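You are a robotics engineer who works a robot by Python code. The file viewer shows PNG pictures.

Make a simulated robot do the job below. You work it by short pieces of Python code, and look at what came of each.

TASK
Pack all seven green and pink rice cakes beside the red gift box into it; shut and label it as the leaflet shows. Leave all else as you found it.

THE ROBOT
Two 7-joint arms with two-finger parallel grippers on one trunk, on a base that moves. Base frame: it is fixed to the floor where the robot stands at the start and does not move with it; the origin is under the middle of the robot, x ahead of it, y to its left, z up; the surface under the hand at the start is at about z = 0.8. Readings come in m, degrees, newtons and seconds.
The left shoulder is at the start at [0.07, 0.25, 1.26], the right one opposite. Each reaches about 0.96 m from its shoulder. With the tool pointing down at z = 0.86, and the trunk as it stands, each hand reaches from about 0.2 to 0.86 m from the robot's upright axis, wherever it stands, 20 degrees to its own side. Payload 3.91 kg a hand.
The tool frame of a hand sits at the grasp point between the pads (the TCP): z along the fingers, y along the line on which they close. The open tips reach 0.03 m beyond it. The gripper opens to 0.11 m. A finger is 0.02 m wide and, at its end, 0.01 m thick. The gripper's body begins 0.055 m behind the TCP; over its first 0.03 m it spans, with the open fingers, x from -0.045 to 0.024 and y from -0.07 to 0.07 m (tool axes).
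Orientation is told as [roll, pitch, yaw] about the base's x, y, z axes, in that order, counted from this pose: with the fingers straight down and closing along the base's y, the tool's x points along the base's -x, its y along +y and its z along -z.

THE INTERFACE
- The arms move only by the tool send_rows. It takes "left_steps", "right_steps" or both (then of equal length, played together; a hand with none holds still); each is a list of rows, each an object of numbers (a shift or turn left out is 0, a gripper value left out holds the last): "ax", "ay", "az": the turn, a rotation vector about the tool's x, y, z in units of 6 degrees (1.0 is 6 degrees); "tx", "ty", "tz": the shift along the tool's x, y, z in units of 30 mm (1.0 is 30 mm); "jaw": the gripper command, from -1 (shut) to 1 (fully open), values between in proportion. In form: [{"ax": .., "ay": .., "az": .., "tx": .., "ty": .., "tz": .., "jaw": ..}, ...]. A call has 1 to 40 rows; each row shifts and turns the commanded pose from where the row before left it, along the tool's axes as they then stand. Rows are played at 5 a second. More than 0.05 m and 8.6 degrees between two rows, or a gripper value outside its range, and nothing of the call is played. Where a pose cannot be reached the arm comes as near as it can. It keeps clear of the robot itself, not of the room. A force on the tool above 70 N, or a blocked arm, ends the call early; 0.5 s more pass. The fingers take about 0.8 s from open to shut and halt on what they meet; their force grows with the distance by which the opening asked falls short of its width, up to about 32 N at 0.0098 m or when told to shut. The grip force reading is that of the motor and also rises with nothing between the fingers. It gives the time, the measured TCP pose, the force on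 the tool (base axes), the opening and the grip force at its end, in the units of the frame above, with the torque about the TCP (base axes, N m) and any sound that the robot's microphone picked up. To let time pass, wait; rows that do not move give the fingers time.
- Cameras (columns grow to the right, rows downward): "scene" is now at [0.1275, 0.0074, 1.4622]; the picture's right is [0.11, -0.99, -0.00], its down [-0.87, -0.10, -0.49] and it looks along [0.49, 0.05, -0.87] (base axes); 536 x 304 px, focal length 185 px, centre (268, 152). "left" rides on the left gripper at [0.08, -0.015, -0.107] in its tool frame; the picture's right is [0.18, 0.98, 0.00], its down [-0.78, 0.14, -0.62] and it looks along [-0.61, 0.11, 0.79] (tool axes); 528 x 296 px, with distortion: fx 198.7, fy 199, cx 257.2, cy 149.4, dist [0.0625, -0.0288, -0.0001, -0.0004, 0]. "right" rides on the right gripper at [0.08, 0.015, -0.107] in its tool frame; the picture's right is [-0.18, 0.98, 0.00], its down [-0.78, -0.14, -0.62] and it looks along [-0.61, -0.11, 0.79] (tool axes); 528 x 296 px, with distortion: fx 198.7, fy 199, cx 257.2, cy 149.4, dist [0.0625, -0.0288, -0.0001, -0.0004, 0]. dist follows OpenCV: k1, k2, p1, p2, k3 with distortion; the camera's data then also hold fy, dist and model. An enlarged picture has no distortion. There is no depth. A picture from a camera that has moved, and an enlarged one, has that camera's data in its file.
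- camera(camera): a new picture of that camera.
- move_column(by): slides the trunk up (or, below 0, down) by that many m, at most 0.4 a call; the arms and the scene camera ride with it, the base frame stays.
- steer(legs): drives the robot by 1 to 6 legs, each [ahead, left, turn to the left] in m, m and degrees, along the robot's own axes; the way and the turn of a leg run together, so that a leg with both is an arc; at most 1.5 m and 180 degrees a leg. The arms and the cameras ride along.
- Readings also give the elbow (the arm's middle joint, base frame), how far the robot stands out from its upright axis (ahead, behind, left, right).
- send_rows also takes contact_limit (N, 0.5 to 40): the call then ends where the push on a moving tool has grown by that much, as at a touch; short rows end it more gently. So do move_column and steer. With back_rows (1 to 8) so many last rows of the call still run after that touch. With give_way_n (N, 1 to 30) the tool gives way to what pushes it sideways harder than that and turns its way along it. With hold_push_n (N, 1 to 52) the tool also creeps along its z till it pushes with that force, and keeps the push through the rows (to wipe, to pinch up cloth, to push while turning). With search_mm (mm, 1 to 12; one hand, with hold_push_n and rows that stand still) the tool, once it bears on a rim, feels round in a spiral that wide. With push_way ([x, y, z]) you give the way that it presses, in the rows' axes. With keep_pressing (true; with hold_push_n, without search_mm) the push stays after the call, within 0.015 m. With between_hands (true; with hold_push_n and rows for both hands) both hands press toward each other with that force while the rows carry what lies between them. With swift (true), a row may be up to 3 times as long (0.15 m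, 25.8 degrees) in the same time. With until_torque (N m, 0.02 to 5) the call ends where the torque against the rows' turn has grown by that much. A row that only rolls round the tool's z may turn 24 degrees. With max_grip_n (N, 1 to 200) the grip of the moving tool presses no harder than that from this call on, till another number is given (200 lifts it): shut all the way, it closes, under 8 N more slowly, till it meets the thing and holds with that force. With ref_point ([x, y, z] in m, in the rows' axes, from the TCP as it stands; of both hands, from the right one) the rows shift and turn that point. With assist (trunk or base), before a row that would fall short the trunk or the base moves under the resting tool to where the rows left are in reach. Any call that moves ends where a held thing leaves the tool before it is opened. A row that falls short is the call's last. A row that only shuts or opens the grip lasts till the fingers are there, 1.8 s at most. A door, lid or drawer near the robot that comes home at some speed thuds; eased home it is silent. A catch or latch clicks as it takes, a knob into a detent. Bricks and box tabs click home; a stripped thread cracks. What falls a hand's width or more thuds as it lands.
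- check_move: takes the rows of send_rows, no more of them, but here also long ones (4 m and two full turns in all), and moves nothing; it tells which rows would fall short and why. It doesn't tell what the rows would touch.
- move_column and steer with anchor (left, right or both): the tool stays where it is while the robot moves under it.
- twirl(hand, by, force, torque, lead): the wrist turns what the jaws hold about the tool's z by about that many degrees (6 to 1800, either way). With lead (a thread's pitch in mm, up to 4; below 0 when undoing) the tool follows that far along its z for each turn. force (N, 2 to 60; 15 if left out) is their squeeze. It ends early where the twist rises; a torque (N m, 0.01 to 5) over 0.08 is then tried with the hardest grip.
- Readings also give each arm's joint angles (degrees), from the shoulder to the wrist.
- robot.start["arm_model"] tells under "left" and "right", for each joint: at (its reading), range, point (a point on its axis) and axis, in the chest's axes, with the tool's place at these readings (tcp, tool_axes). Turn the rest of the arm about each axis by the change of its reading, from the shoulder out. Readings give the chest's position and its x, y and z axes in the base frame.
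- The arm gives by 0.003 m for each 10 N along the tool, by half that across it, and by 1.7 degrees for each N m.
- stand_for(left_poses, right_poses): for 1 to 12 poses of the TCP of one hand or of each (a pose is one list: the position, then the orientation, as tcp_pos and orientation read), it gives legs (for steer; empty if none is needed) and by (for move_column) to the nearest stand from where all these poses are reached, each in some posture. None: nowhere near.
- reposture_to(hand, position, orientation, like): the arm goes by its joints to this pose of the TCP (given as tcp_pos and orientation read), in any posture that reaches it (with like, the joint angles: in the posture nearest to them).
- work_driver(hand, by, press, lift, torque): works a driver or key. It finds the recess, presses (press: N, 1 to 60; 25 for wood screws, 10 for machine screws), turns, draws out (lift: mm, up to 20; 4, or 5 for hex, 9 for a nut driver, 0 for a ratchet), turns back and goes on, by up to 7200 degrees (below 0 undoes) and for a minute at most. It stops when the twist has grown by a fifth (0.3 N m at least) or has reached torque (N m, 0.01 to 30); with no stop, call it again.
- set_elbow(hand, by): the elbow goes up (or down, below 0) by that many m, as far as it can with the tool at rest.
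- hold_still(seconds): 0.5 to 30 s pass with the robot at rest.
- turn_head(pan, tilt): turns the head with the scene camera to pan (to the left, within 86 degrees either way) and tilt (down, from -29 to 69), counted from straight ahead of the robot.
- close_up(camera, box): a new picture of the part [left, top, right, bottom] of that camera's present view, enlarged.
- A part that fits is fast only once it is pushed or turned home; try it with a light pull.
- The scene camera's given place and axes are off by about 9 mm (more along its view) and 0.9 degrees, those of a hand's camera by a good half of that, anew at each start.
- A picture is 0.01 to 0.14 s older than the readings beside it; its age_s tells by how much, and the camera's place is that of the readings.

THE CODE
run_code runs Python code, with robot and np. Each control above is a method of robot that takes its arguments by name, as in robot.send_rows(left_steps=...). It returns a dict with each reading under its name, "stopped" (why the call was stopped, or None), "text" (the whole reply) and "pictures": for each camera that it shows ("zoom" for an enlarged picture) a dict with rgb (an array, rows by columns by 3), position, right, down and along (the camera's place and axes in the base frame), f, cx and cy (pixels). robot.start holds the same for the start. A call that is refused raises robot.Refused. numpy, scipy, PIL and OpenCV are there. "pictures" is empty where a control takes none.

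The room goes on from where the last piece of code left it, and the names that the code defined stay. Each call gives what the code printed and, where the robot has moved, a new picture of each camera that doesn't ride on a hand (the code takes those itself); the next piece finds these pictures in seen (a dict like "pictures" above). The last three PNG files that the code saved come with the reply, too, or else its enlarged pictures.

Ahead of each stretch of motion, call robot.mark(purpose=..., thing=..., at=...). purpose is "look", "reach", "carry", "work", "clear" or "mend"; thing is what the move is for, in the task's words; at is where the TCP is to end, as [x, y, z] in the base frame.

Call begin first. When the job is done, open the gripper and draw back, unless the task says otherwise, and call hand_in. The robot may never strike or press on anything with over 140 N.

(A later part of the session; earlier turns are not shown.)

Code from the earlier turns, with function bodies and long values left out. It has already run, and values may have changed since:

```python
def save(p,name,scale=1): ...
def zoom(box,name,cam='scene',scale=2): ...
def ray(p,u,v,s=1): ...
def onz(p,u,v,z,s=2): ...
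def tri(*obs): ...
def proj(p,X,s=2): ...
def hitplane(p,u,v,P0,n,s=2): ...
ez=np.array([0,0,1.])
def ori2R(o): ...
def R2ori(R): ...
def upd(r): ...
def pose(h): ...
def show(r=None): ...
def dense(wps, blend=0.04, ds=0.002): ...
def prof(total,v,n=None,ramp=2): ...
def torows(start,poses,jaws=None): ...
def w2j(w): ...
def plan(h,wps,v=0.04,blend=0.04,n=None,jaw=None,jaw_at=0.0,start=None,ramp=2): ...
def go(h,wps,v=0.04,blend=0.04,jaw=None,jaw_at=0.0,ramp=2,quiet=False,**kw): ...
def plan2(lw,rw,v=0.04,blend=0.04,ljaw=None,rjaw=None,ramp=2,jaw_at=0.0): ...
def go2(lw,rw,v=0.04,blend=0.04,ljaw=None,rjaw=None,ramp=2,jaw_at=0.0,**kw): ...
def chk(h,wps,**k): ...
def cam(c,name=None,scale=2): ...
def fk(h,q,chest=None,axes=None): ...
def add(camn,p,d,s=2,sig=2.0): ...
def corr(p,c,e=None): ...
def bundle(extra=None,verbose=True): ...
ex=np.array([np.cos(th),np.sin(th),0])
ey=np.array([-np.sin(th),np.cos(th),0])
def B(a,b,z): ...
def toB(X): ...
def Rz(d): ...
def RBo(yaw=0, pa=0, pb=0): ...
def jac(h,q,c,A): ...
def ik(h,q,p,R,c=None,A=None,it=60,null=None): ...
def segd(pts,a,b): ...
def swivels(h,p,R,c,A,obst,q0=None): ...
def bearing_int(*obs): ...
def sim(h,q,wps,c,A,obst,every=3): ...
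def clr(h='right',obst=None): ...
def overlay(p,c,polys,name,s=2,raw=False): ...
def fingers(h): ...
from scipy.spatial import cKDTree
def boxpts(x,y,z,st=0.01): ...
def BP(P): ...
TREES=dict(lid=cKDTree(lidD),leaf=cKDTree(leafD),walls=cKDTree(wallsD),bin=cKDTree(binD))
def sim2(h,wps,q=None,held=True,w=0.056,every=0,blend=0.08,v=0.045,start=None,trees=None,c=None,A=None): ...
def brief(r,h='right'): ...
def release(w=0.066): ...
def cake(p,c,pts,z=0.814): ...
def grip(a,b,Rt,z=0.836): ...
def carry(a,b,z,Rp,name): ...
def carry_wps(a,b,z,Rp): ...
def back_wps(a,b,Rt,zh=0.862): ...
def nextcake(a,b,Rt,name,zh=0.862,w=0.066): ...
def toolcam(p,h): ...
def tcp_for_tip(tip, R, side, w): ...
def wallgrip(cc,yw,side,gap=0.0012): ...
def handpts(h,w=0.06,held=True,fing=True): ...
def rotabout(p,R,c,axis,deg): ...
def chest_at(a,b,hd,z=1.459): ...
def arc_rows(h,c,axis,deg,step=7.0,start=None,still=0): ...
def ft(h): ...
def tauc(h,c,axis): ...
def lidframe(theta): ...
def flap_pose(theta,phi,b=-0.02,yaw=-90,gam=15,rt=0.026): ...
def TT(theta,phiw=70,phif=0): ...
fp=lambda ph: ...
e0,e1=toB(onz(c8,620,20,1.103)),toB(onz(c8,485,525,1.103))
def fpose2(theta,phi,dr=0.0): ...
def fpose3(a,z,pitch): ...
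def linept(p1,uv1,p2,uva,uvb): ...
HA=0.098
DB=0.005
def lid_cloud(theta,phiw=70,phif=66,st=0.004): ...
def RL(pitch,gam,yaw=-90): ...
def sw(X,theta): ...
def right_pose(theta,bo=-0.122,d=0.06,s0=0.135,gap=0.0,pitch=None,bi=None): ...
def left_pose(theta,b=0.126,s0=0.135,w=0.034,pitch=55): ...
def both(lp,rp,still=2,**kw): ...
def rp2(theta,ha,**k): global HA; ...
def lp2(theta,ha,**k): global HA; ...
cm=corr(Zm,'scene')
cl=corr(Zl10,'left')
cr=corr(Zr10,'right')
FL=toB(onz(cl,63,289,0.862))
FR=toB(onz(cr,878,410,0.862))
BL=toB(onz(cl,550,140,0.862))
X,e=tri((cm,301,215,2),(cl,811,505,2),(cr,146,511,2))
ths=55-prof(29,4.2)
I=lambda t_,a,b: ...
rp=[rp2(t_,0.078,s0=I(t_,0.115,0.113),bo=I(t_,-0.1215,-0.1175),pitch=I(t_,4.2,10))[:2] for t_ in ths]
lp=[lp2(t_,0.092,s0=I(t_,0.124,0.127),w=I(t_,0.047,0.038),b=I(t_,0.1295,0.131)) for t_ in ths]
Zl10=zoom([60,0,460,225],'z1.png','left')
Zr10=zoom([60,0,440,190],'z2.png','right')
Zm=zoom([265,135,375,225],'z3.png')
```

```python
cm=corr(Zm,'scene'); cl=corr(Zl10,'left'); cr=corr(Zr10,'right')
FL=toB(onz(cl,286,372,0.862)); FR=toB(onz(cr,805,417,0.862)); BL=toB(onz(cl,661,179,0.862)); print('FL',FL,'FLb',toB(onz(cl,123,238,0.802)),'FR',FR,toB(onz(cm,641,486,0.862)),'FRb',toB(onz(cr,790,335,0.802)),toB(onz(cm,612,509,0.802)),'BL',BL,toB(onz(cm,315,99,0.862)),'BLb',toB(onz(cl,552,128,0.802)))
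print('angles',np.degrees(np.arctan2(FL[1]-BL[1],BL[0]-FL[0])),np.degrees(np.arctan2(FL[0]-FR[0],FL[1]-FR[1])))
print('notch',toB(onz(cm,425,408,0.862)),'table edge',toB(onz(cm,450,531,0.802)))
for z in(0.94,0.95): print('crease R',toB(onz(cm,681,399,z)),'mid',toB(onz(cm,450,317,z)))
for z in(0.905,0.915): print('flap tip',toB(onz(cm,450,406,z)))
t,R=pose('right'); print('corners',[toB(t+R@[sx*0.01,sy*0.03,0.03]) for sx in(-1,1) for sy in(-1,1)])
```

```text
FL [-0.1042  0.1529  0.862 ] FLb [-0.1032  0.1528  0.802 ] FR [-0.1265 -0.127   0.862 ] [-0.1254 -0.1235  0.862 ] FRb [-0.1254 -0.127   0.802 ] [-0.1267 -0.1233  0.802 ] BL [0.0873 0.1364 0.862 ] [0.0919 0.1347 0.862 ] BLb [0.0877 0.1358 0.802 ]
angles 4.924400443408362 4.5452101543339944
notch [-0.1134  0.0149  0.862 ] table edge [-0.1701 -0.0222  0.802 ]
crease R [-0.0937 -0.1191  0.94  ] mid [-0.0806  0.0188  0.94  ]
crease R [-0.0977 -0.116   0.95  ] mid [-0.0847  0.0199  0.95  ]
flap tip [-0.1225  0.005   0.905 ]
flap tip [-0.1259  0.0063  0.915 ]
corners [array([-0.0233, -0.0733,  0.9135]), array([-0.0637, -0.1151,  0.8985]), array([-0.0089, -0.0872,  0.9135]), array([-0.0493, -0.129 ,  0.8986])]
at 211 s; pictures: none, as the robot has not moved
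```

```python
def setbox(F,rot):
    global e1,e2,Hc,Rbx
    Rbx=Rz(rot); e1=Rbx@ex; e2=Rbx@ey; Hc=B(F[0],F[1],0.862)+e1*0.193
def K(d,b,z): return Hc-e1*d+e2*b+ez*(z-0.862)      # d: distance from hinge toward the front
def toK(X): X=np.array(X)-Hc; return np.array([-X@e1,X@e2,X[2]+0.862]).round(4)
setbox((-0.115,0.013),-4.7)
Rt_=Rbx@RL(35,-6)
def flap_contact(theta,phi,r=0.03,gap=0.0,b=0.0,w=0.001):
    t=np.radians(theta); f=np.radians(phi-theta)
    d=0.19*np.cos(t)+r*np.cos(f)+(0.0015+gap)*np.sin(f); z=0.862+0.19*np.sin(t)-r*np.sin(f)+(0.0015+gap)*np.cos(f)
    sy=np.sign(Rt_[:,1]@e1); return K(d,b,z)-Rt_@[0,sy*(0.010+w/2),0.029],Rt_
tr,Rr=pose('right'); uy=Rr[:,1]*np.sign(Rr[:,1]@(ex+ey)); tl,Rl=pose('left')
pc,_=flap_contact(29,66,gap=0.010)
wl=[(tl+ey*0.008-Rl[:,2]*0.015,Rl),(tl+ey*0.006-Rl[:,2]*0.06-ex*0.055+ez*0.015,RL(48,-8)),(pc-Rt_[:,2]*0.025,Rt_),(pc,Rt_)]
def cloud2(theta,phiw,phif):
    global HA,DB
    HA,DB=0.0,0.003; P=lid_cloud(theta,phiw,phif)-B(0,0,0.862); return Hc+P@Rbx.T
T3=dict(lid=cKDTree(cloud2(29,90,66)),leaf=TREES['leaf'],right=cKDTree(tr-uy*0.02+handpts('right',0.1,False)@Rr.T))
ql=sim2('left',wl,held=False,w=0.001,blend=0.03,v=0.028,every=2,trees=T3)
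for th_,ph_ in((24,90),(19,104),(12,102)):
    p,R=flap_contact(th_,ph_); print(th_,toK(p),'to right hand %.3f'%T3['right'].query(p+handpts('left',0.001,False)@R.T+ez*0.107*np.radians(29-th_))[0].min())
```

```text
[-0.07  0.15  0.9 ] [  38.   25. -102.   97.  -28.  -58.   13.] e0.000 elb [-0.3   0.51  1.16]
    [-0.1   0.16  0.92] [  37.   28. -103.  104.  -26.  -63.   10.] e0.000 elb [-0.31  0.53  1.16]
    [-0.15  0.16  0.94] [  36.   30. -104.  113.  -23.  -70.    7.] e0.000 elb [-0.33  0.54  1.16]
    [-0.16  0.12  0.96] [  36.   26. -103.  115.  -16.  -75.    3.] e0.000 elb [-0.31  0.52  1.16]
    [-0.16  0.07  0.97] [  37.   19. -101.  113.   -7.  -80.   -1.] e0.000 elb [-0.29  0.47  1.15]
    [-0.16  0.03  0.98] [ 37.  12. -98. 110.   1. -83.  -4.] e0.000 elb [-0.27  0.42  1.14]
    [-0.14  0.02  0.96] [ 37.  11. -98. 106.   1. -80.  -4.] e0.000 elb [-0.27  0.42  1.14]
13 rows, len 0.27 travel 44 err 0.000 qmin [  35.   11. -104.   97.  -28.  -83.   -4.] qmax [ 38.  30. -98. 115.   1. -58.  13.]
   {'lid': (0.001, [-0.07, 0.15, 0.9]), 'leaf': (0.045, [-0.08, 0.16, 0.91]), 'right': (0.062, [-0.14, 0.02, 0.96]), 'arm': (0.089, [-0.07, 0.15, 0.9])}
24 [0.2123 0.003  0.9301] to right hand 0.054
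19 [0.2089 0.003  0.9117] to right hand 0.052
12 [0.2125 0.003  0.8891] to right hand 0.056
at 211 s; pictures: none, as the robot has not moved
```

```python
robot.mark(purpose='reach',thing='tuck flap of the lid',at=pc.round(3).tolist())
rowsL,_=plan('left',wl,v=0.028,blend=0.03); n=len(rowsL)
xs=[min(1,(i+1)/7) for i in range(n)]
rowsR=torows((tr,Rr),[(tr-uy*0.02*x,Rr) for x in xs],[w2j(0.0603+0.04*x) for x in xs])
r=upd(robot.send_rows(left_steps=rowsL+[{},{}],right_steps=rowsR+[{},{}])); brief(r,'left'); brief(r); print(ft('left'),ft('right'))
Zl10=zoom([60,0,460,225],'z1.png','left'); Zr10=zoom([60,0,440,190],'z2.png','right'); Zm=zoom([265,135,375,225],'z3.png')
```

```text
None | B [-0.1472  0.019   0.9662] ori [34.8, -5.0, -87.5] F [0.5, 0.3, 0.5] w 0.0009 g 0.1 elb [-0.27  0.42  1.14] []
None | B [-0.0529 -0.1205  0.9273] ori [-14.3, 0.1, 146.5] F [0.3, 0.8, 2.7] w 0.1006 g 0.5 elb [-0.21 -0.47  1.27] []
(array([0.5, 0.2, 0.5]), array([0.04, 0.01, 0.03])) (array([0.4, 0.7, 2.7]), array([ 0.16, -0.07, -0.02]))
at 214 s; pictures: scene, z1.png, z2.png, z3.png
```

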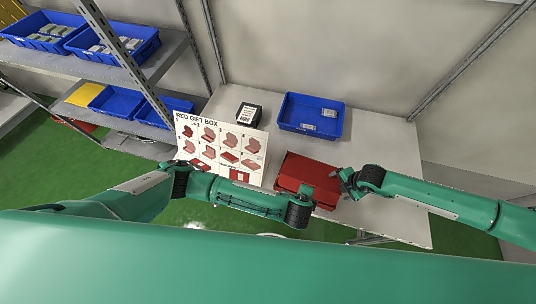

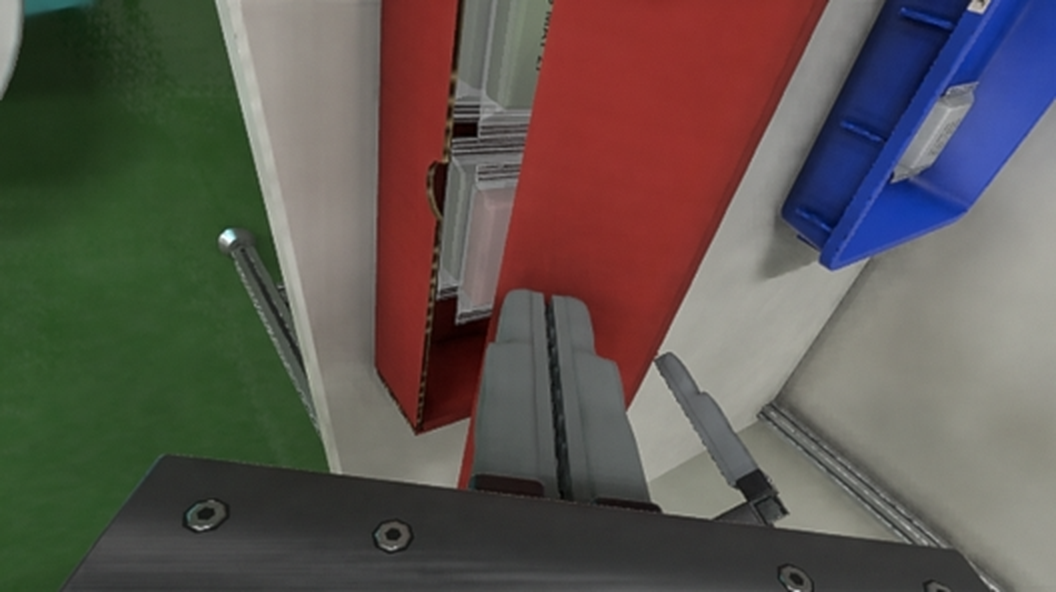

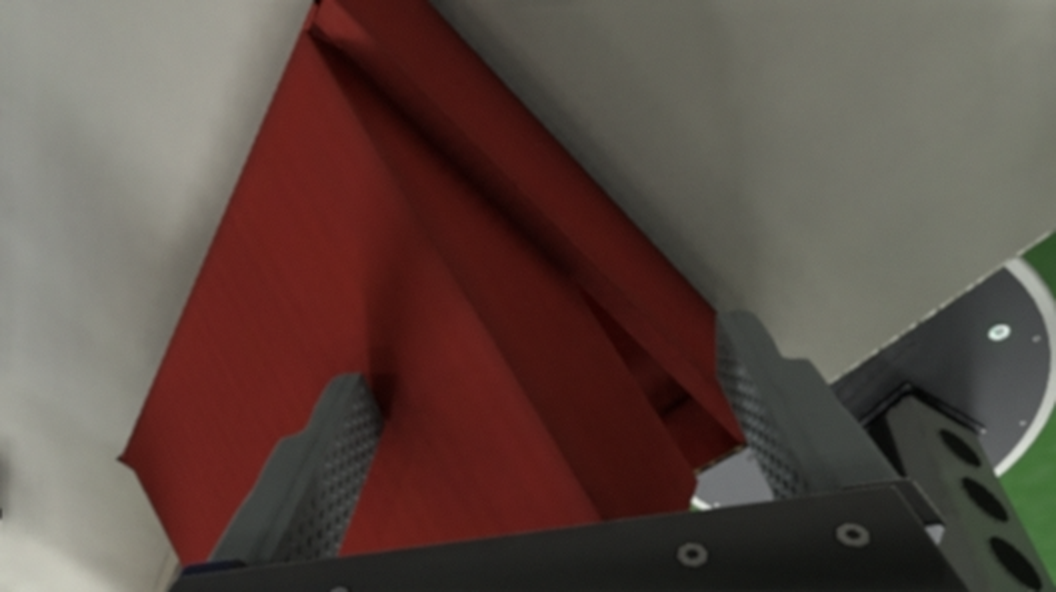

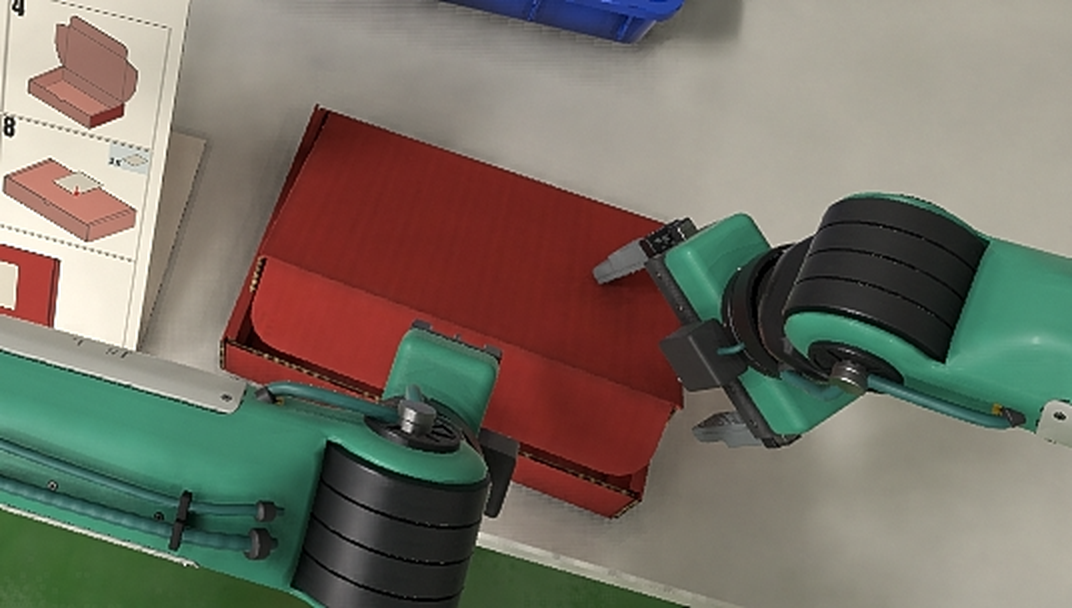

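```python
cm=corr(Zm,'scene'); cl=corr(Zl10,'left'); cr=corr(Zr10,'right')
w0,w1=toB(onz(cl,459,10,0.862)),toB(onz(cl,421,420,0.862)); print('wall top mid',w0,w1,'rot',np.degrees(np.arctan2(w0[0]-w1[0],w0[1]-w1[1])))
print('wall bottom',toB(onz(cl,381,10,0.802)),toB(onz(cl,375,365,0.802)),'FR',toB(onz(cl,416,433,0.862)),toB(onz(cr,746,445,0.862)),toB(onz(cm,643,496,0.862)),'FL',toB(onz(cm,221,339,0.862)),'BL',toB(onz(cm,316,105,0.862)),'notch',toB(onz(cl,446,160,0.862)),toB(onz(cl,440,218,0.862)))
for uv in((330,373),(580,467)): print('flap edge',toB(linept(cm,uv,cl,(543,10),(462,480))))
for uv in((330,281),(580,369)): print('crease',toB(linept(cm,uv,cl,(823,10),(630,404))))
t,R=pose('right'); print('corners',[toB(t+R@[sx*0.01,sy*0.0503,0.03]) for sx in(-1,1) for sy in(-1,1)])
```

```text
wall top mid [-0.1156  0.0703  0.862 ] [-0.1327 -0.1128  0.862 ] rot 5.345569930710012
wall bottom [-0.116   0.0567  0.802 ] [-0.1344 -0.1231  0.802 ] FR [-0.1359 -0.122   0.862 ] [-0.1306 -0.12    0.862 ] [-0.1309 -0.1259  0.862 ] FL [-0.1041  0.1529  0.862 ] BL [0.0877 0.1325 0.862 ] notch [-0.1194  0.0252  0.862 ] [-0.1218  0.0029  0.862 ]
flap edge [-0.1267  0.0797  0.9192]
flap edge [-0.1446 -0.071   0.927 ]
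crease [-0.0849  0.093   0.9584]
crease [-0.0974 -0.0575  0.9554]
corners [array([-0.0211, -0.0732,  0.9106]), array([-0.0887, -0.1434,  0.8858]), array([-0.0067, -0.087 ,  0.9107]), array([-0.0743, -0.1573,  0.8858])]
at 214 s; pictures: none, as the robot has not moved
```

```python
setbox((-0.1205,0.013),-5.4)
tr,Rr=pose('right'); ci=toK(tr+Rr@[-0.01,-0.0503,0.03]); print('contact',ci)
s_c=np.hypot(ci[0],ci[2]-0.8635); th_c=np.degrees(np.arctan2(ci[2]-0.8635,ci[0])); print(s_c,th_c)
dth=29-th_c
def rhold(theta):
    t=np.radians(theta-dth*min(1,theta/29)); return tr+K(s_c*np.cos(t),ci[1],0.8635+s_c*np.sin(t))-K(*ci),Rr
seq=[(29,66,0.005),(28.3,68,0),(27,75,0),(25.3,83,0),(23.5,90,0),(21.7,96,0),(20.2,101,0),(19,104,0),(18.5,105,0)]
robot.mark(purpose='work',thing='tuck flap into the red gift box',at=flap_contact(12,103)[0].round(3).tolist())
r=both([flap_contact(t_,p_,gap=g) for t_,p_,g in seq],[rhold(t_) for t_,_,_ in seq],3)
Zl10=zoom([100,0,400,190],'z1.png','left'); Zr10=zoom([60,0,440,190],'z2.png','right'); Zm=zoom([265,135,375,225],'z3.png')
```

```text
contact [ 0.086  -0.0764  0.9106]
0.09805309786029195 28.70839310223556
None | B [-0.1338  0.015   0.9083] ori [35.4, -5.3, -88.0] F [-3.2, 1.1, 1.3] w 0.0005 g 0.1 elb [-0.28  0.4   1.13] []
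None | B [-0.0609 -0.1192  0.912 ] ori [-14.0, 0.2, 146.3] F [1.0, 0.5, 0.4] w 0.1002 g 0.1 elb [-0.21 -0.47  1.26] []
(array([-2.9,  1.7,  1.3]), array([-0.  ,  0.04,  0.03])) (array([1.1, 0.3, 0.4]), array([ 0.04, -0.04, -0.04]))
at 217 s; pictures: scene, z1.png, z2.png, z3.png
```

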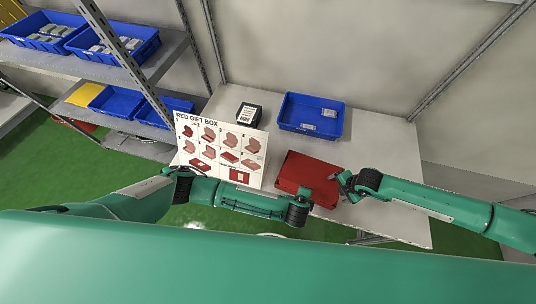

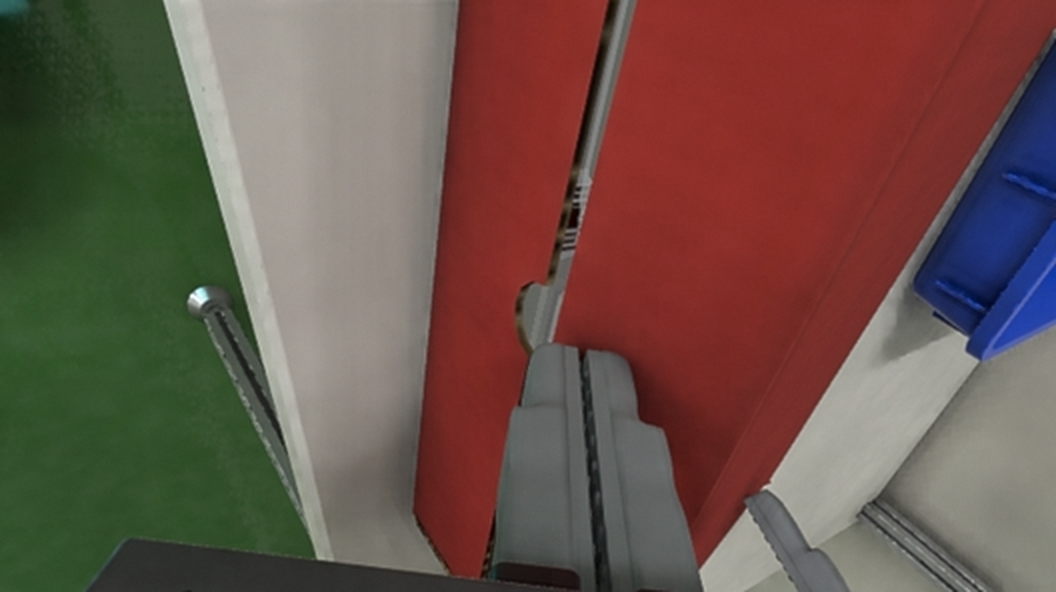

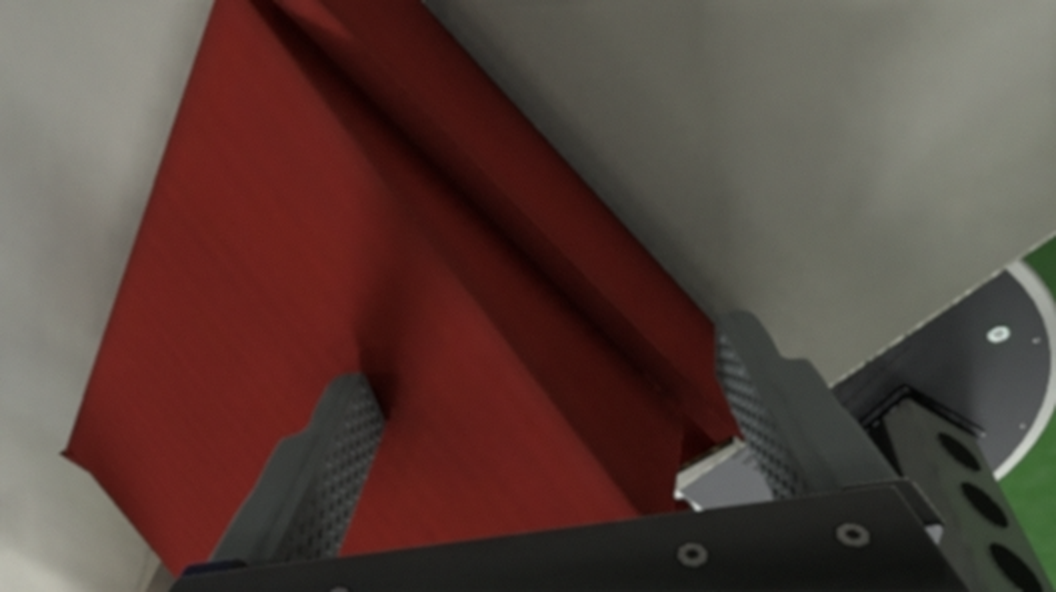

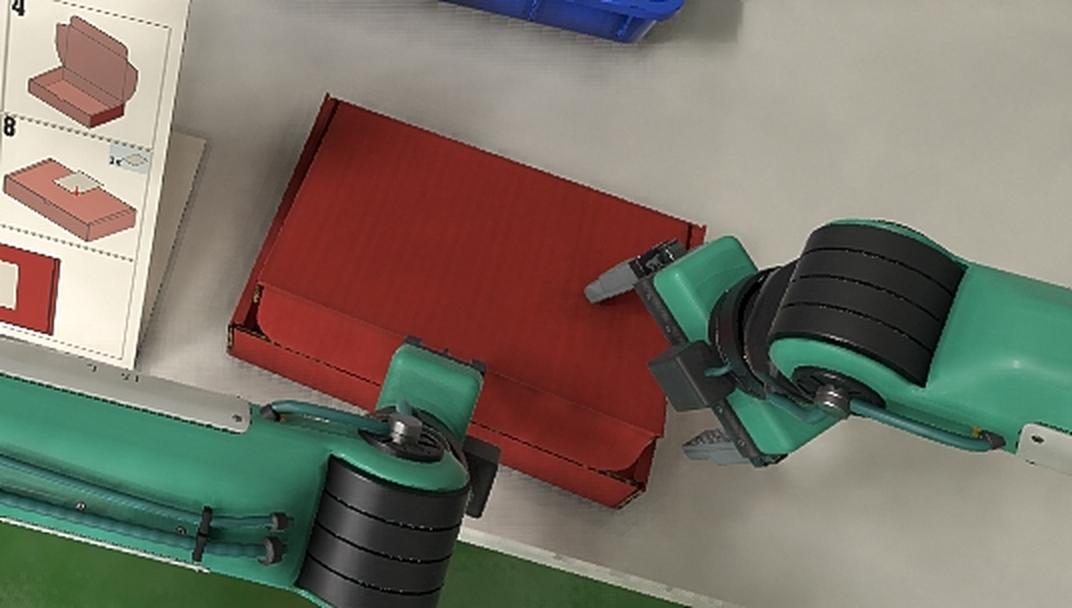

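```python
cm=corr(Zm,'scene'); cl=corr(Zl10,'left'); cr=corr(Zr10,'right')
b0,b1=toB(onz(cl,458,10,0.802)),toB(onz(cl,415,505,0.802)); print('bottom',b0,b1,'rot',np.degrees(np.arctan2(b0[0]-b1[0],b0[1]-b1[1])))
print('FL',toB(onz(cm,230,322,0.862)),'FR',toB(onz(cm,645,485,0.862)),toB(onz(cr,742,437,0.862)),'BL',toB(onz(cm,327,95,0.862)),'BR',toB(onz(cm,706,227,0.862)))
rot=-np.degrees(np.arctan2(b0[0]-b1[0],b0[1]-b1[1])); setbox((np.interp(0.011,[b1[1],b0[1]],[b1[0],b0[0]]),0.011),rot)
print('wall top outer edge',toK(hitplane(cl,608,5,K(0.193,0,0.86),e1)),toK(hitplane(cl,550,270,K(0.193,0,0.86),e1)))
for uv in((330,366),(560,457)): print('flap edge',toK(linept(cm,uv,cl,(636,5),(557,330))))
for uv in((330,311),(560,400)): print('crease',toK(linept(cm,uv,cl,(985,5),(700,520))))
for d in(0.185,0.19,0.195,0.2): print(d,'edge z',toK(hitplane(cl,600,160,K(d,0,0.86),e1)))
for d in(0.175,0.18,0.185): print(d,'crease z',toK(hitplane(cl,890,175,K(d,0,0.86),e1)))
t,R=pose('left'); print('left tip edges',toK(t+R@[0,0.0105,0.03]),toK(t+R@[0,-0.0105,0.03])); tr,Rr=pose('right'); print('right',toK(tr+Rr@[-0.01,-0.0503,0.03]))
```

```text
bottom [-0.1056  0.0666  0.802 ] [-0.1272 -0.1207  0.802 ] rot 6.581916188242091
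FL [-0.0912  0.1503  0.862 ] FR [-0.1239 -0.1264  0.862 ] [-0.1247 -0.1307  0.862 ] BL [0.0982 0.1267 0.862 ] BR [ 0.0658 -0.1497  0.862 ]
wall top outer edge [0.193 0.07  0.86 ] [0.193  0.0146 0.86  ]
flap edge [0.1939 0.069  0.8688]
flap edge [ 0.1952 -0.0831  0.8704]
crease [0.179  0.0796 0.9216]
crease [ 0.1798 -0.0658  0.9217]
0.185 edge z [0.185  0.041  0.8594]
0.19 edge z [0.19   0.0432 0.865 ]
0.195 edge z [0.195  0.0454 0.8706]
0.2 edge z [0.2    0.0476 0.8762]
0.175 crease z [0.175  0.0614 0.9194]
0.18 crease z [0.18   0.0625 0.9219]
0.185 crease z [0.185  0.0636 0.9243]
left tip edges [ 0.1893 -0.001   0.89  ] [ 0.2064 -0.0016  0.8779]
right [ 0.101  -0.0729  0.895 ]
at 217 s; pictures: none, as the robot has not moved
```

```python
tl,Rl=pose('left'); tr,Rr=pose('right')
lp=[(tl+e1*x*0.0055+ez*z,Rl) for x,z in((0,0.0012),(0.3,0.002),(0.65,0.0026),(1,0.003))]
rp=[(tr-ez*z-e1*z*0.3,Rr) for z in(0.001,0.0018,0.0022,0.0025)]
r=both(lp,rp,3)
Zl10=zoom([100,0,400,190],'z1.png','left'); Zm=zoom([265,135,375,225],'z3.png')
```

```text
None | B [-0.1273  0.0151  0.9101] ori [35.1, -5.2, -87.9] F [-4.2, -0.1, -1.4] w 0.0002 g 0.2 elb [-0.28  0.41  1.13] []
None | B [-0.0585 -0.121   0.912 ] ori [-14.5, 0.2, 146.3] F [2.1, 0.5, 4.1] w 0.1007 g 1.0 elb [-0.21 -0.47  1.26] []
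(array([-4.1,  0.7, -1.4]), array([0.04, 0.09, 0.04])) (array([2.2, 0.1, 4.1]), array([ 0.2 , -0.17, -0.1 ]))
at 218 s; pictures: scene, z1.png, z3.png
```

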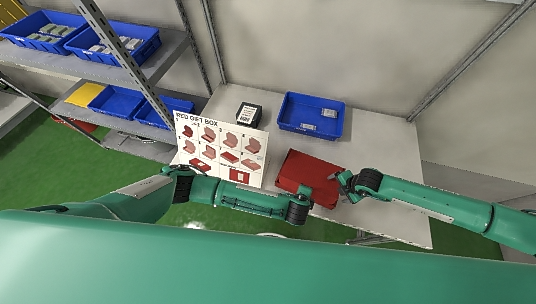

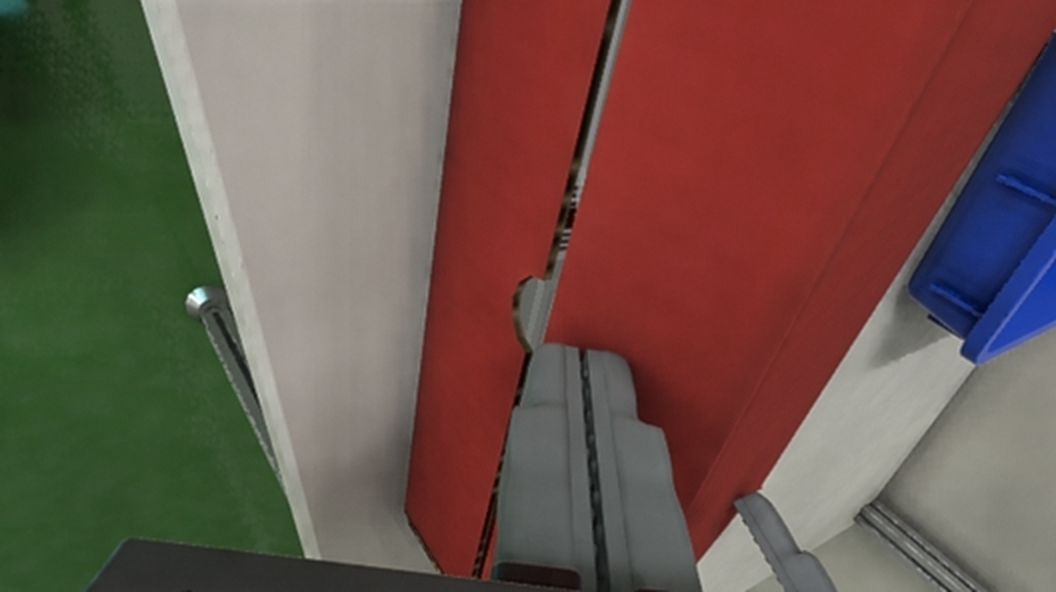

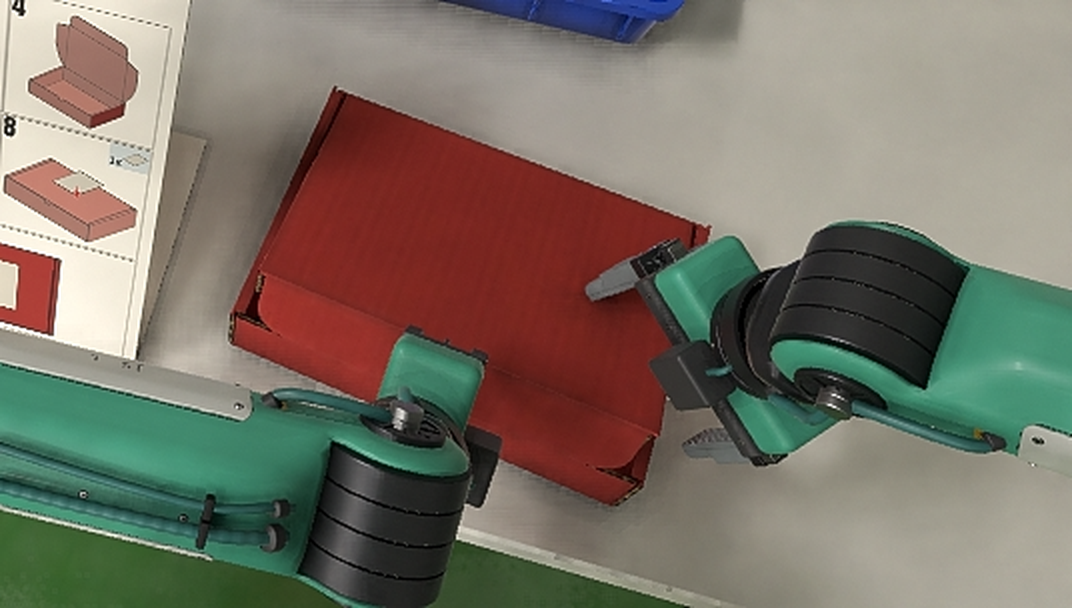

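```python
cm=corr(Zm,'scene'); cl=corr(Zl10,'left')
def boxfrom(cl,p0,p1,bc):
    b0,b1=toB(onz(cl,*p0,0.802)),toB(onz(cl,*p1,0.802)); rot=-np.degrees(np.arctan2(b0[0]-b1[0],b0[1]-b1[1]))
    setbox((b1[0]+(b0[0]-b1[0])*(bc-b1[1])/(b0[1]-b1[1]),bc),rot); print('rot',rot,'front',toB(K(0.193,0,0.8)))
print('FL',toB(onz(cm,231,311,0.862)),'FR',toB(onz(cm,643,483,0.862)),'BL',toB(onz(cm,334,87,0.862)),'BR',toB(onz(cm,711,228,0.862)))
boxfrom(cl,(461,10),(406,505),0.011)
for uv in((330,355),(560,452)): print('flap edge',toK(linept(cm,uv,cl,(631,5),(548,330))))
for uv in((330,301),(560,396)): print('crease',toK(linept(cm,uv,cl,(975,5),(690,520))))
tl,Rl=pose('left'); tr,Rr=pose('right'); print('left tip',toK(tl+Rl@[0,0.0105,0.03]),'right',toK(tr+Rr@[-0.01,-0.0503,0.03]),'outer',toK(tr+Rr@[-0.01,0.0503,0.03]),toK(tr+Rr@[-0.01,0.0603,0.03]))
TR=cKDTree(tr+handpts('right',0.1,False)@Rr.T); TR2=cKDTree(tr-ez*0.012+handpts('right',0.1,False)@Rr.T)
for pit,gam in((35,-6),(35,-20),(40,-15),(45,-20),(45,-10)):
  for b in(-0.045,-0.06):
    R=Rbx@RL(pit,gam); p=K(0.184,b,0.884)-R@[0,0.0105,0.029]; H=p+handpts('left',0.001,False)@R.T
    print(pit,gam,b,'%.3f %.3f'%(TR.query(H)[0].min(),TR2.query(H)[0].min()))
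```

```text
FL [-0.0835  0.1518  0.862 ] FR [-0.123  -0.1249  0.862 ] BL [0.1063 0.1234 0.862 ] BR [ 0.0661 -0.1529  0.862 ]
rot -8.197262667088733 front [-0.1066  0.011   0.8   ]
flap edge [0.1932 0.0711 0.8658]
flap edge [ 0.1941 -0.0834  0.8676]
crease [0.1803 0.0818 0.9211]
crease [ 0.181  -0.0653  0.9218]
left tip [ 0.1882 -0.0006  0.8917] right [ 0.1016 -0.0725  0.8955] outer [ 0.1586 -0.1514  0.8703] [ 0.1643 -0.1592  0.8678]
35 -6 -0.045 0.019 0.015
35 -6 -0.06 0.011 0.008
35 -20 -0.045 0.032 0.031
35 -20 -0.06 0.023 0.022
40 -15 -0.045 0.034 0.032
40 -15 -0.06 0.025 0.023
45 -20 -0.045 0.046 0.044
45 -20 -0.06 0.037 0.036
45 -10 -0.045 0.035 0.033
45 -10 -0.06 0.026 0.025
at 218 s; pictures: none, as the robot has not moved
```

```python
Rt_=Rbx@RL(42,-20)
cs=[Rt_@[sx*0.009,sy*0.0095,0.0295] for sx in(-1,1) for sy in(-1,1)]; cf=max(cs,key=lambda c:c@e1); print([ (np.array([-c@e1,c@e2,c[2]])-np.array([-cf@e1,cf@e2,cf[2]])).round(4) for c in cs])
def fc(theta,phi,r,gap=0.0,b=-0.055):
    t=np.radians(theta); f=np.radians(phi-theta)
    d=0.189*np.cos(t)+r*np.cos(f)+(0.0015+gap)*np.sin(f); z=0.862+0.189*np.sin(t)-r*np.sin(f)+(0.0015+gap)*np.cos(f)
    return K(d,b,z)-cf,Rt_
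tl,Rl=pose('left')
wl=[(tl-e1*0.024+ez*0.010,Rl),fc(18.3,66,0.042,0.010),fc(18.3,66,0.042,0.002)]
sim2('left',wl,held=False,w=0.001,blend=0.008,v=0.015,trees=dict(right=TR,lid=cKDTree(cloud2(18.3,90,66))),every=2)
robot.mark(purpose='mend',thing='tuck flap into the red gift box',at=fc(18.3,104,0.037)[0].round(3).tolist())
rows,poses=plan('left',wl,v=0.016,blend=0.008)
poses+=[fc(18.3,p_,r_) for p_,r_ in((72,0.0415),(79,0.0405),(86,0.0395),(93,0.0385),(99,0.0375),(103,0.037),(105,0.0365))]
r=upd(robot.send_rows(left_steps=torows((tl,Rl),poses)+[{},{},{}])); brief(r,'left'); print(ft('left'),ft('right'),[l for l in r['text'].split('\n') if 'reach' in l])
Zl10=zoom([100,0,400,190],'z1.png','left'); Zm=zoom([265,135,375,225],'z3.png')
```

```text
[array([ 0.0182, -0.0169, -0.0081]), array([ 0.0041, -0.0169,  0.0046]), array([ 0.0141, -0.    , -0.0127]), array([0., 0., 0.])]
    [-0.13  0.02  0.91] [ 36.  10. -99.  97.  -1. -72.  -3.] e0.000 elb [-0.28  0.41  1.13]
    [-0.15  0.02  0.92] [  35.   10. -100.  100.   -2.  -75.   -3.] e0.000 elb [-0.28  0.41  1.13]
    [-0.15  0.    0.92] [  35.   11. -101.  100.   -4.  -70.   -2.] e0.000 elb [-0.28  0.41  1.13]
    [-0.16 -0.01  0.92] [  34.   10. -102.   99.   -7.  -65.   -2.] e0.000 elb [-0.29  0.41  1.13]
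    [-0.16 -0.02  0.92] [  34.   10. -103.   98.   -9.  -61.   -1.] e0.000 elb [-0.29  0.41  1.12]
    [-0.16 -0.03  0.91] [  34.   10. -103.   97.  -11.  -57.   -0.] e0.000 elb [-0.29  0.41  1.12]
    [-0.16 -0.04  0.91] [  34.   10. -103.   96.  -11.  -56.   -0.] e0.000 elb [-0.29  0.41  1.12]
12 rows, len 0.08 travel 22 err 0.000 qmin [  34.   10. -103.   96.  -11.  -75.   -3.] qmax [ 36.  11. -99. 100.  -1. -56.  -0.]
   {'right': (0.051, [-0.13, 0.02, 0.91]), 'lid': (0.001, [-0.13, 0.02, 0.91]), 'arm': (0.157, [-0.13, 0.02, 0.91])}
None | B [-0.1322 -0.0402  0.9045] ori [43.6, -14.6, -101.3] F [-4.8, -0.3, -3.1] w 0.0001 g 0.1 elb [-0.27  0.4   1.13] []
(array([-4.8,  0.6, -3.1]), array([0.06, 0.16, 0.01])) (array([ 2.9, -1.2,  5.7]), array([ 0.24, -0.22, -0.13])) []
at 222 s; pictures: scene, z1.png, z3.png
```

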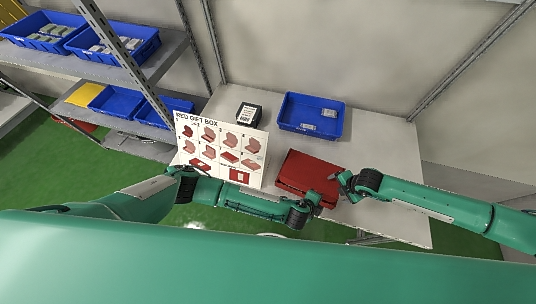

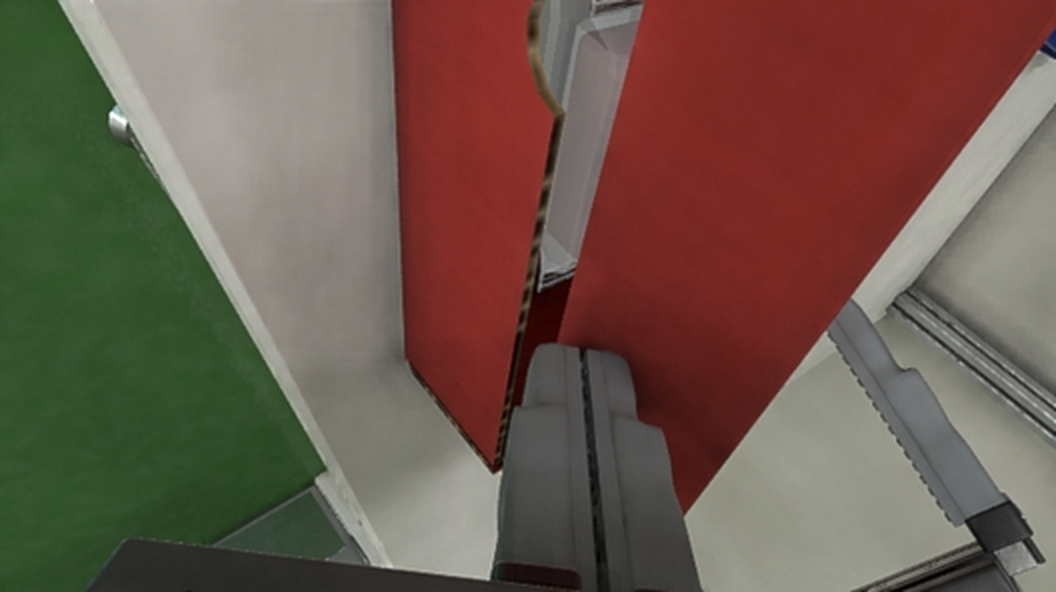

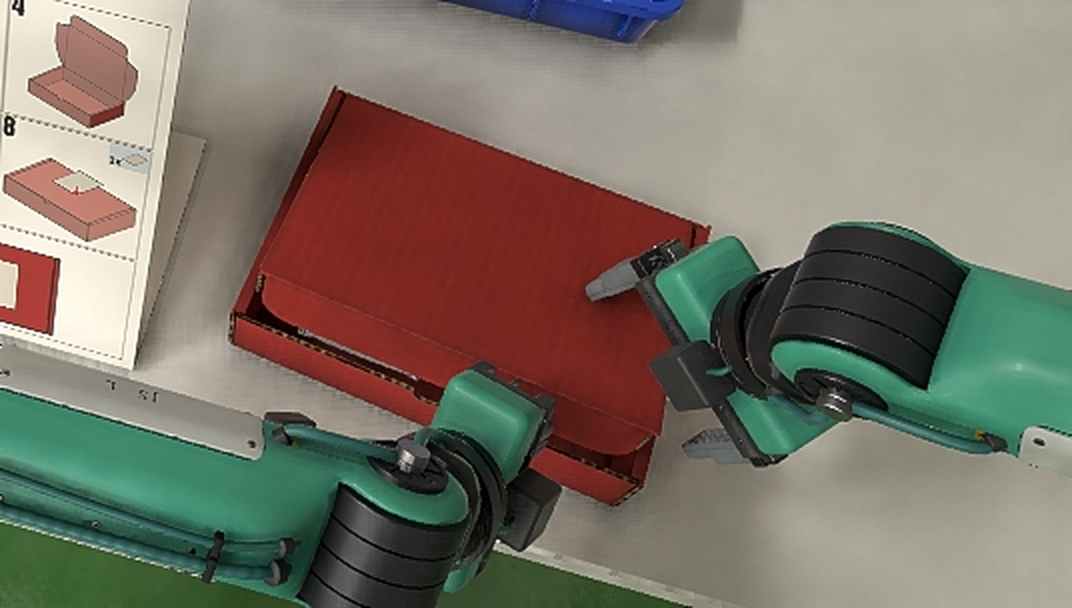

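```python
cm=corr(Zm,'scene'); cl=corr(Zl10,'left')
for uv in((330,342),(570,442)): print('flap edge',toK(linept(cm,uv,cl,(644,5),(562,335))))
tl,Rl=pose('left'); tr,Rr=pose('right'); print('left contact',toK(tl+cf)); ci=toK(tr+Rr@[-0.01,-0.0503,0.03]); print('right',ci)
robot.mark(purpose='work',thing='tuck flap and lid of the red gift box',at=(tr-ez*0.013).round(3).tolist())
xs=prof(1.0,0.2)
lp=[(tl-ez*0.007*x-e1*0.0035*x,Rl) for x in xs]; rp=[(tr-ez*0.0125*x-e1*0.003*x,Rr) for x in xs]
r=both(lp,rp,3)
Zl10=zoom([100,0,400,190],'z1.png','left'); Zm=zoom([265,135,375,225],'z3.png')
```

```text
flap edge [0.1849 0.074  0.8657]
flap edge [ 0.1858 -0.0875  0.8681]
left contact [ 0.1833 -0.0559  0.888 ]
right [ 0.102  -0.0727  0.8957]
None | B [-0.1365 -0.0394  0.8963] ori [43.4, -14.7, -101.3] F [-5.1, 0.0, -3.3] w 0.0 g 0.1 elb [-0.28  0.4   1.13] []
None | B [-0.0626 -0.1198  0.9008] ori [-15.1, 0.3, 145.8] F [3.6, -2.9, 9.0] w 0.1003 g 1.2 elb [-0.21 -0.46  1.25] []
(array([-5. ,  0.9, -3.3]), array([0.09, 0.19, 0.  ])) (array([ 3. , -3.5,  9. ]), array([ 0.34, -0.31, -0.24]))
at 225 s; pictures: scene, z1.png, z3.png
```

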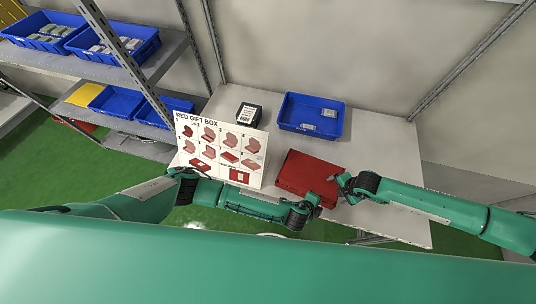

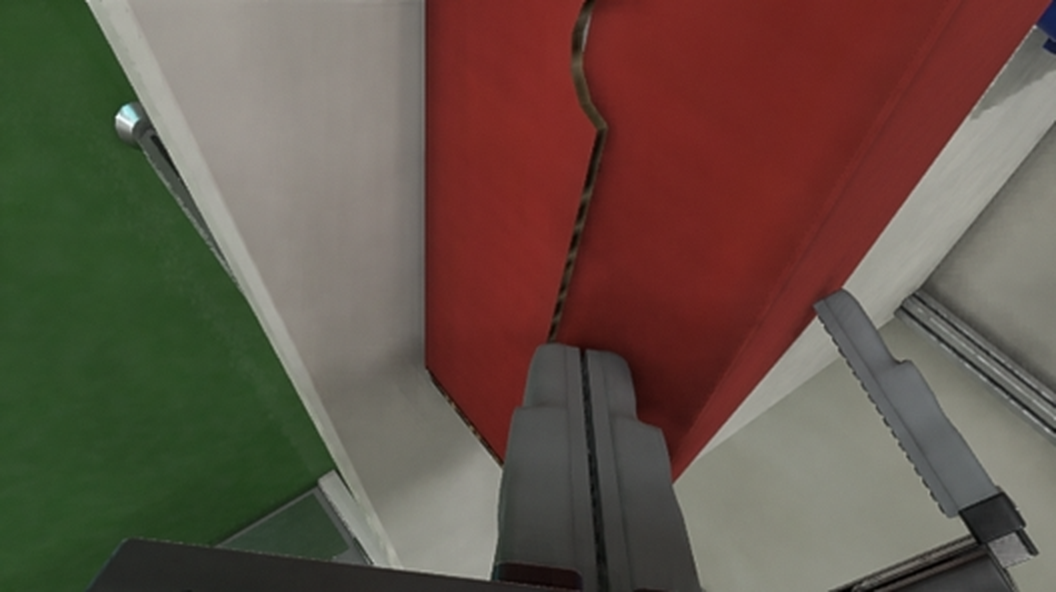

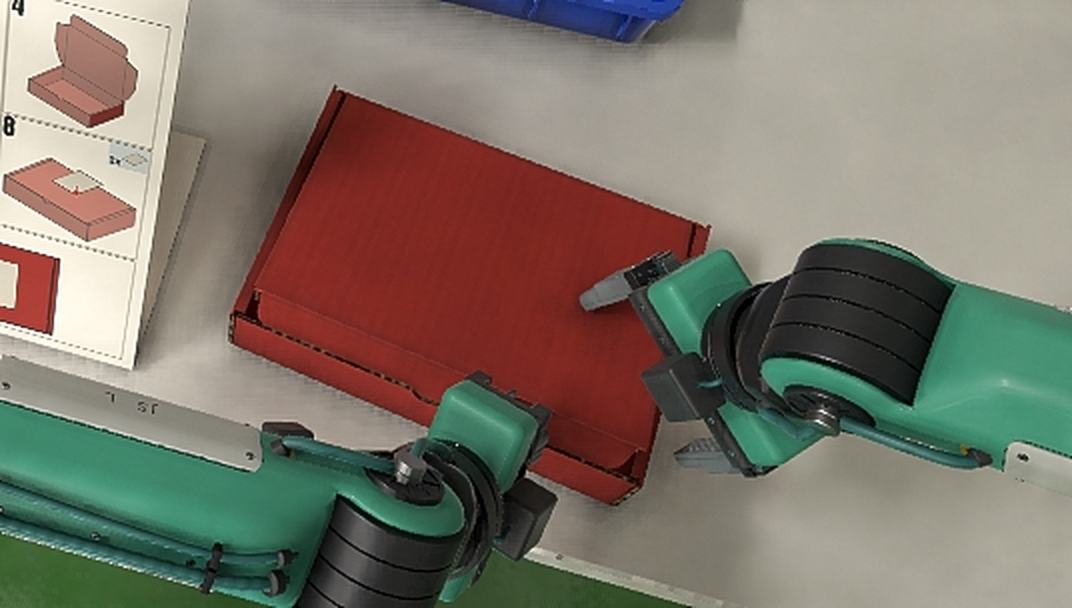

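```python
tl,Rl=pose('left'); tr,Rr=pose('right')
robot.mark(purpose='work',thing='lid of the red gift box',at=(tr-ez*0.021).round(3).tolist())
offs=[(0.003,0.001,0.0),(0.009,0.004,0.001),(0.019,0.010,0.003),(0.031,0.019,0.006),(0.042,0.028,0.0095),(0.049,0.034,0.013),(0.052,0.037,0.0155),(0.053,0.038,0.017)]
r=both([(tl-e1*a+ez*z+e2*a*0.4,Rl) for a,z,_ in offs],[(tr-ez*dz-e1*dz*0.1,Rr) for _,_,dz in offs],2); print(r['text'])
tr,Rr=pose('right'); print('right',toK(tr+Rr@[-0.01,-0.0503,0.03]))
Zl10=zoom([100,0,400,190],'z1.png','left'); Zm=zoom([265,135,375,225],'z3.png')
```

```text
None | B [-0.1843 -0.0091  0.9359] ori [43.8, -14.4, -101.4] F [-0.1, -0.9, -1.0] w 0.001 g 0.1 elb [-0.29  0.44  1.13] []
None | B [-0.0672 -0.1204  0.8818] ori [-14.3, 0.2, 146.5] F [-0.1, 2.2, 4.2] w 0.1004 g 1.4 elb [-0.22 -0.46  1.25] []
(array([-0.3, -0.9, -1. ]), array([ 0.01, -0.04,  0.04])) (array([0.3, 2.2, 4.2]), array([ 0.2 , -0.15,  0.  ]))
time_s: 226.6
left_tcp_pos: [0.3483, -0.0777, 0.9359]
left_orientation: [43.8, -14.4, -101.4]
left_ft_force: [-0.1, -0.9, -1.0]
left_mean force: [-0.25, 0.27, -0.13]
left_torque: [0.02, -0.04, 0.04]
left_opening: 0.001
left_grasp_force: 0.1
left_joint angles: [34.1, 14.1, -104.4, 105.2, -12.7, -61.3, -0.3]
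left_elbow: [0.1605, 0.3418, 1.1264]
right_tcp_pos: [0.4836, -0.1661, 0.8818]
right_orientation: [-14.3, 0.2, 146.5]
right_ft_force: [-0.1, 2.2, 4.2]
right_mean force: [0.67, 0.73, 4.05]
right_torque: [0.22, -0.11, 0.0]
right_opening: 0.1004
right_grasp_force: 1.4
right_joint angles: [31.1, 54.8, -81.9, 107.0, -145.3, 50.6, 120.4]
right_elbow: [0.3957, -0.5234, 1.2455]
left joints allow a turn about the tool's z of: [220.0, -190.0]
right joints allow a turn about the tool's z of: [110.0, -340.0]
trunk travel left (down, up): [-0.891, 0.049]
robot x, y, heading: [0.0097, -0.0641, 20.9]
stands out: [0.467, 0.29, 0.394, 0.643]
chest position: [0.0132, -0.0671, 1.4545]
chest axes: [[0.9345, 0.3561, -0.0024], [-0.3561, 0.9345, 0.001], [0.0026, -0.0001, 1.0]]
head pan, tilt: [6.3, 60.3]
right [ 0.1106 -0.0731  0.8651]
at 227 s; pictures: scene, z1.png, z3.png
```

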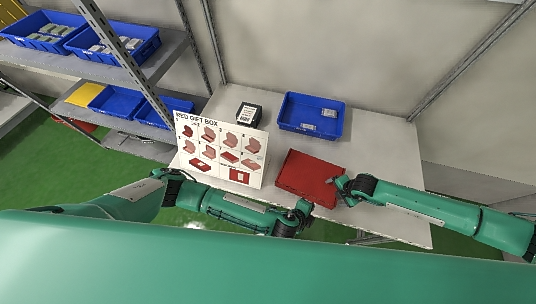

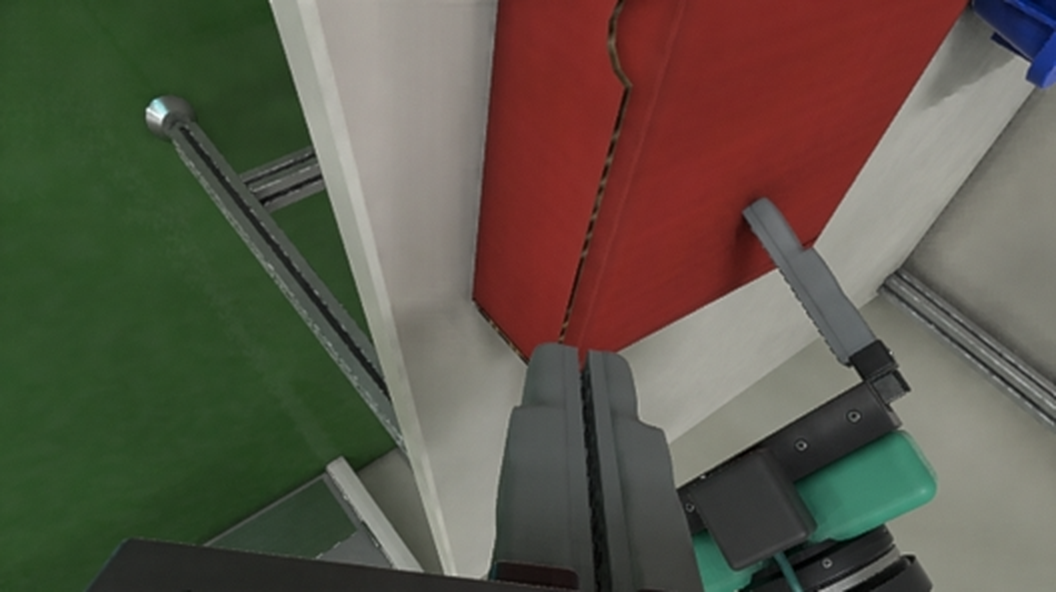

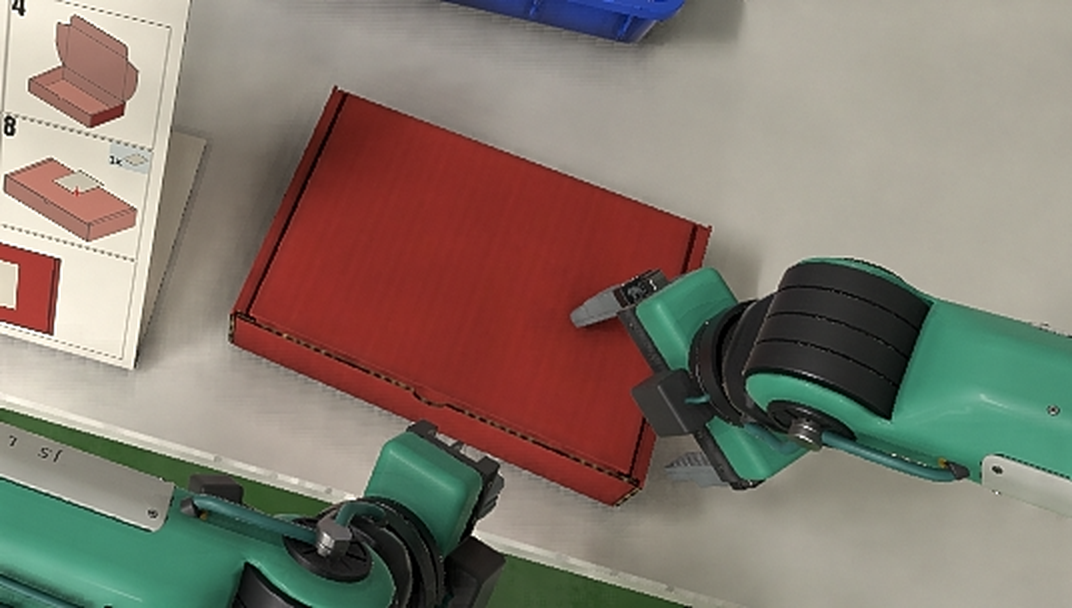

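```python
tr,Rr=pose('right')
r=go('right',[(tr-ez*0.010,Rr)],v=0.002,ramp=0,contact_limit=8,quiet=True); brief(r); print(r['text'][-400:])
tr,Rr=pose('right'); print('right',toK(tr+Rr@[-0.01,-0.0503,0.03]))
Zl11=zoom([200,0,350,120],'z1.png','left')
```

```text
stopped in row 6 (right hand): the force on the tool changed by as much as was asked; the commanded pose now lies on the row's line, as far along as the tool got | B [-0.0676 -0.1201  0.8748] ori [-14.7, -0.1, 146.5] F [0.7, -0.7, 1.6] w 0.1002 g 0.0 elb [-0.22 -0.45  1.24] []
, y, heading: [0.0097, -0.0641, 20.9]
stands out: [0.467, 0.29, 0.394, 0.641]
chest position: [0.0135, -0.0677, 1.4558]
chest axes: [[0.9344, 0.3561, -0.0023], [-0.3561, 0.9344, 0.0012], [0.0026, -0.0003, 1.0]]
head pan, tilt: [6.3, 60.3]
stopped in row 6 (right hand): the force on the tool changed by as much as was asked; the commanded pose now lies on the row's line, as far along as the tool got
right [ 0.111  -0.0726  0.8586]
at 229 s; pictures: scene, z1.png
```

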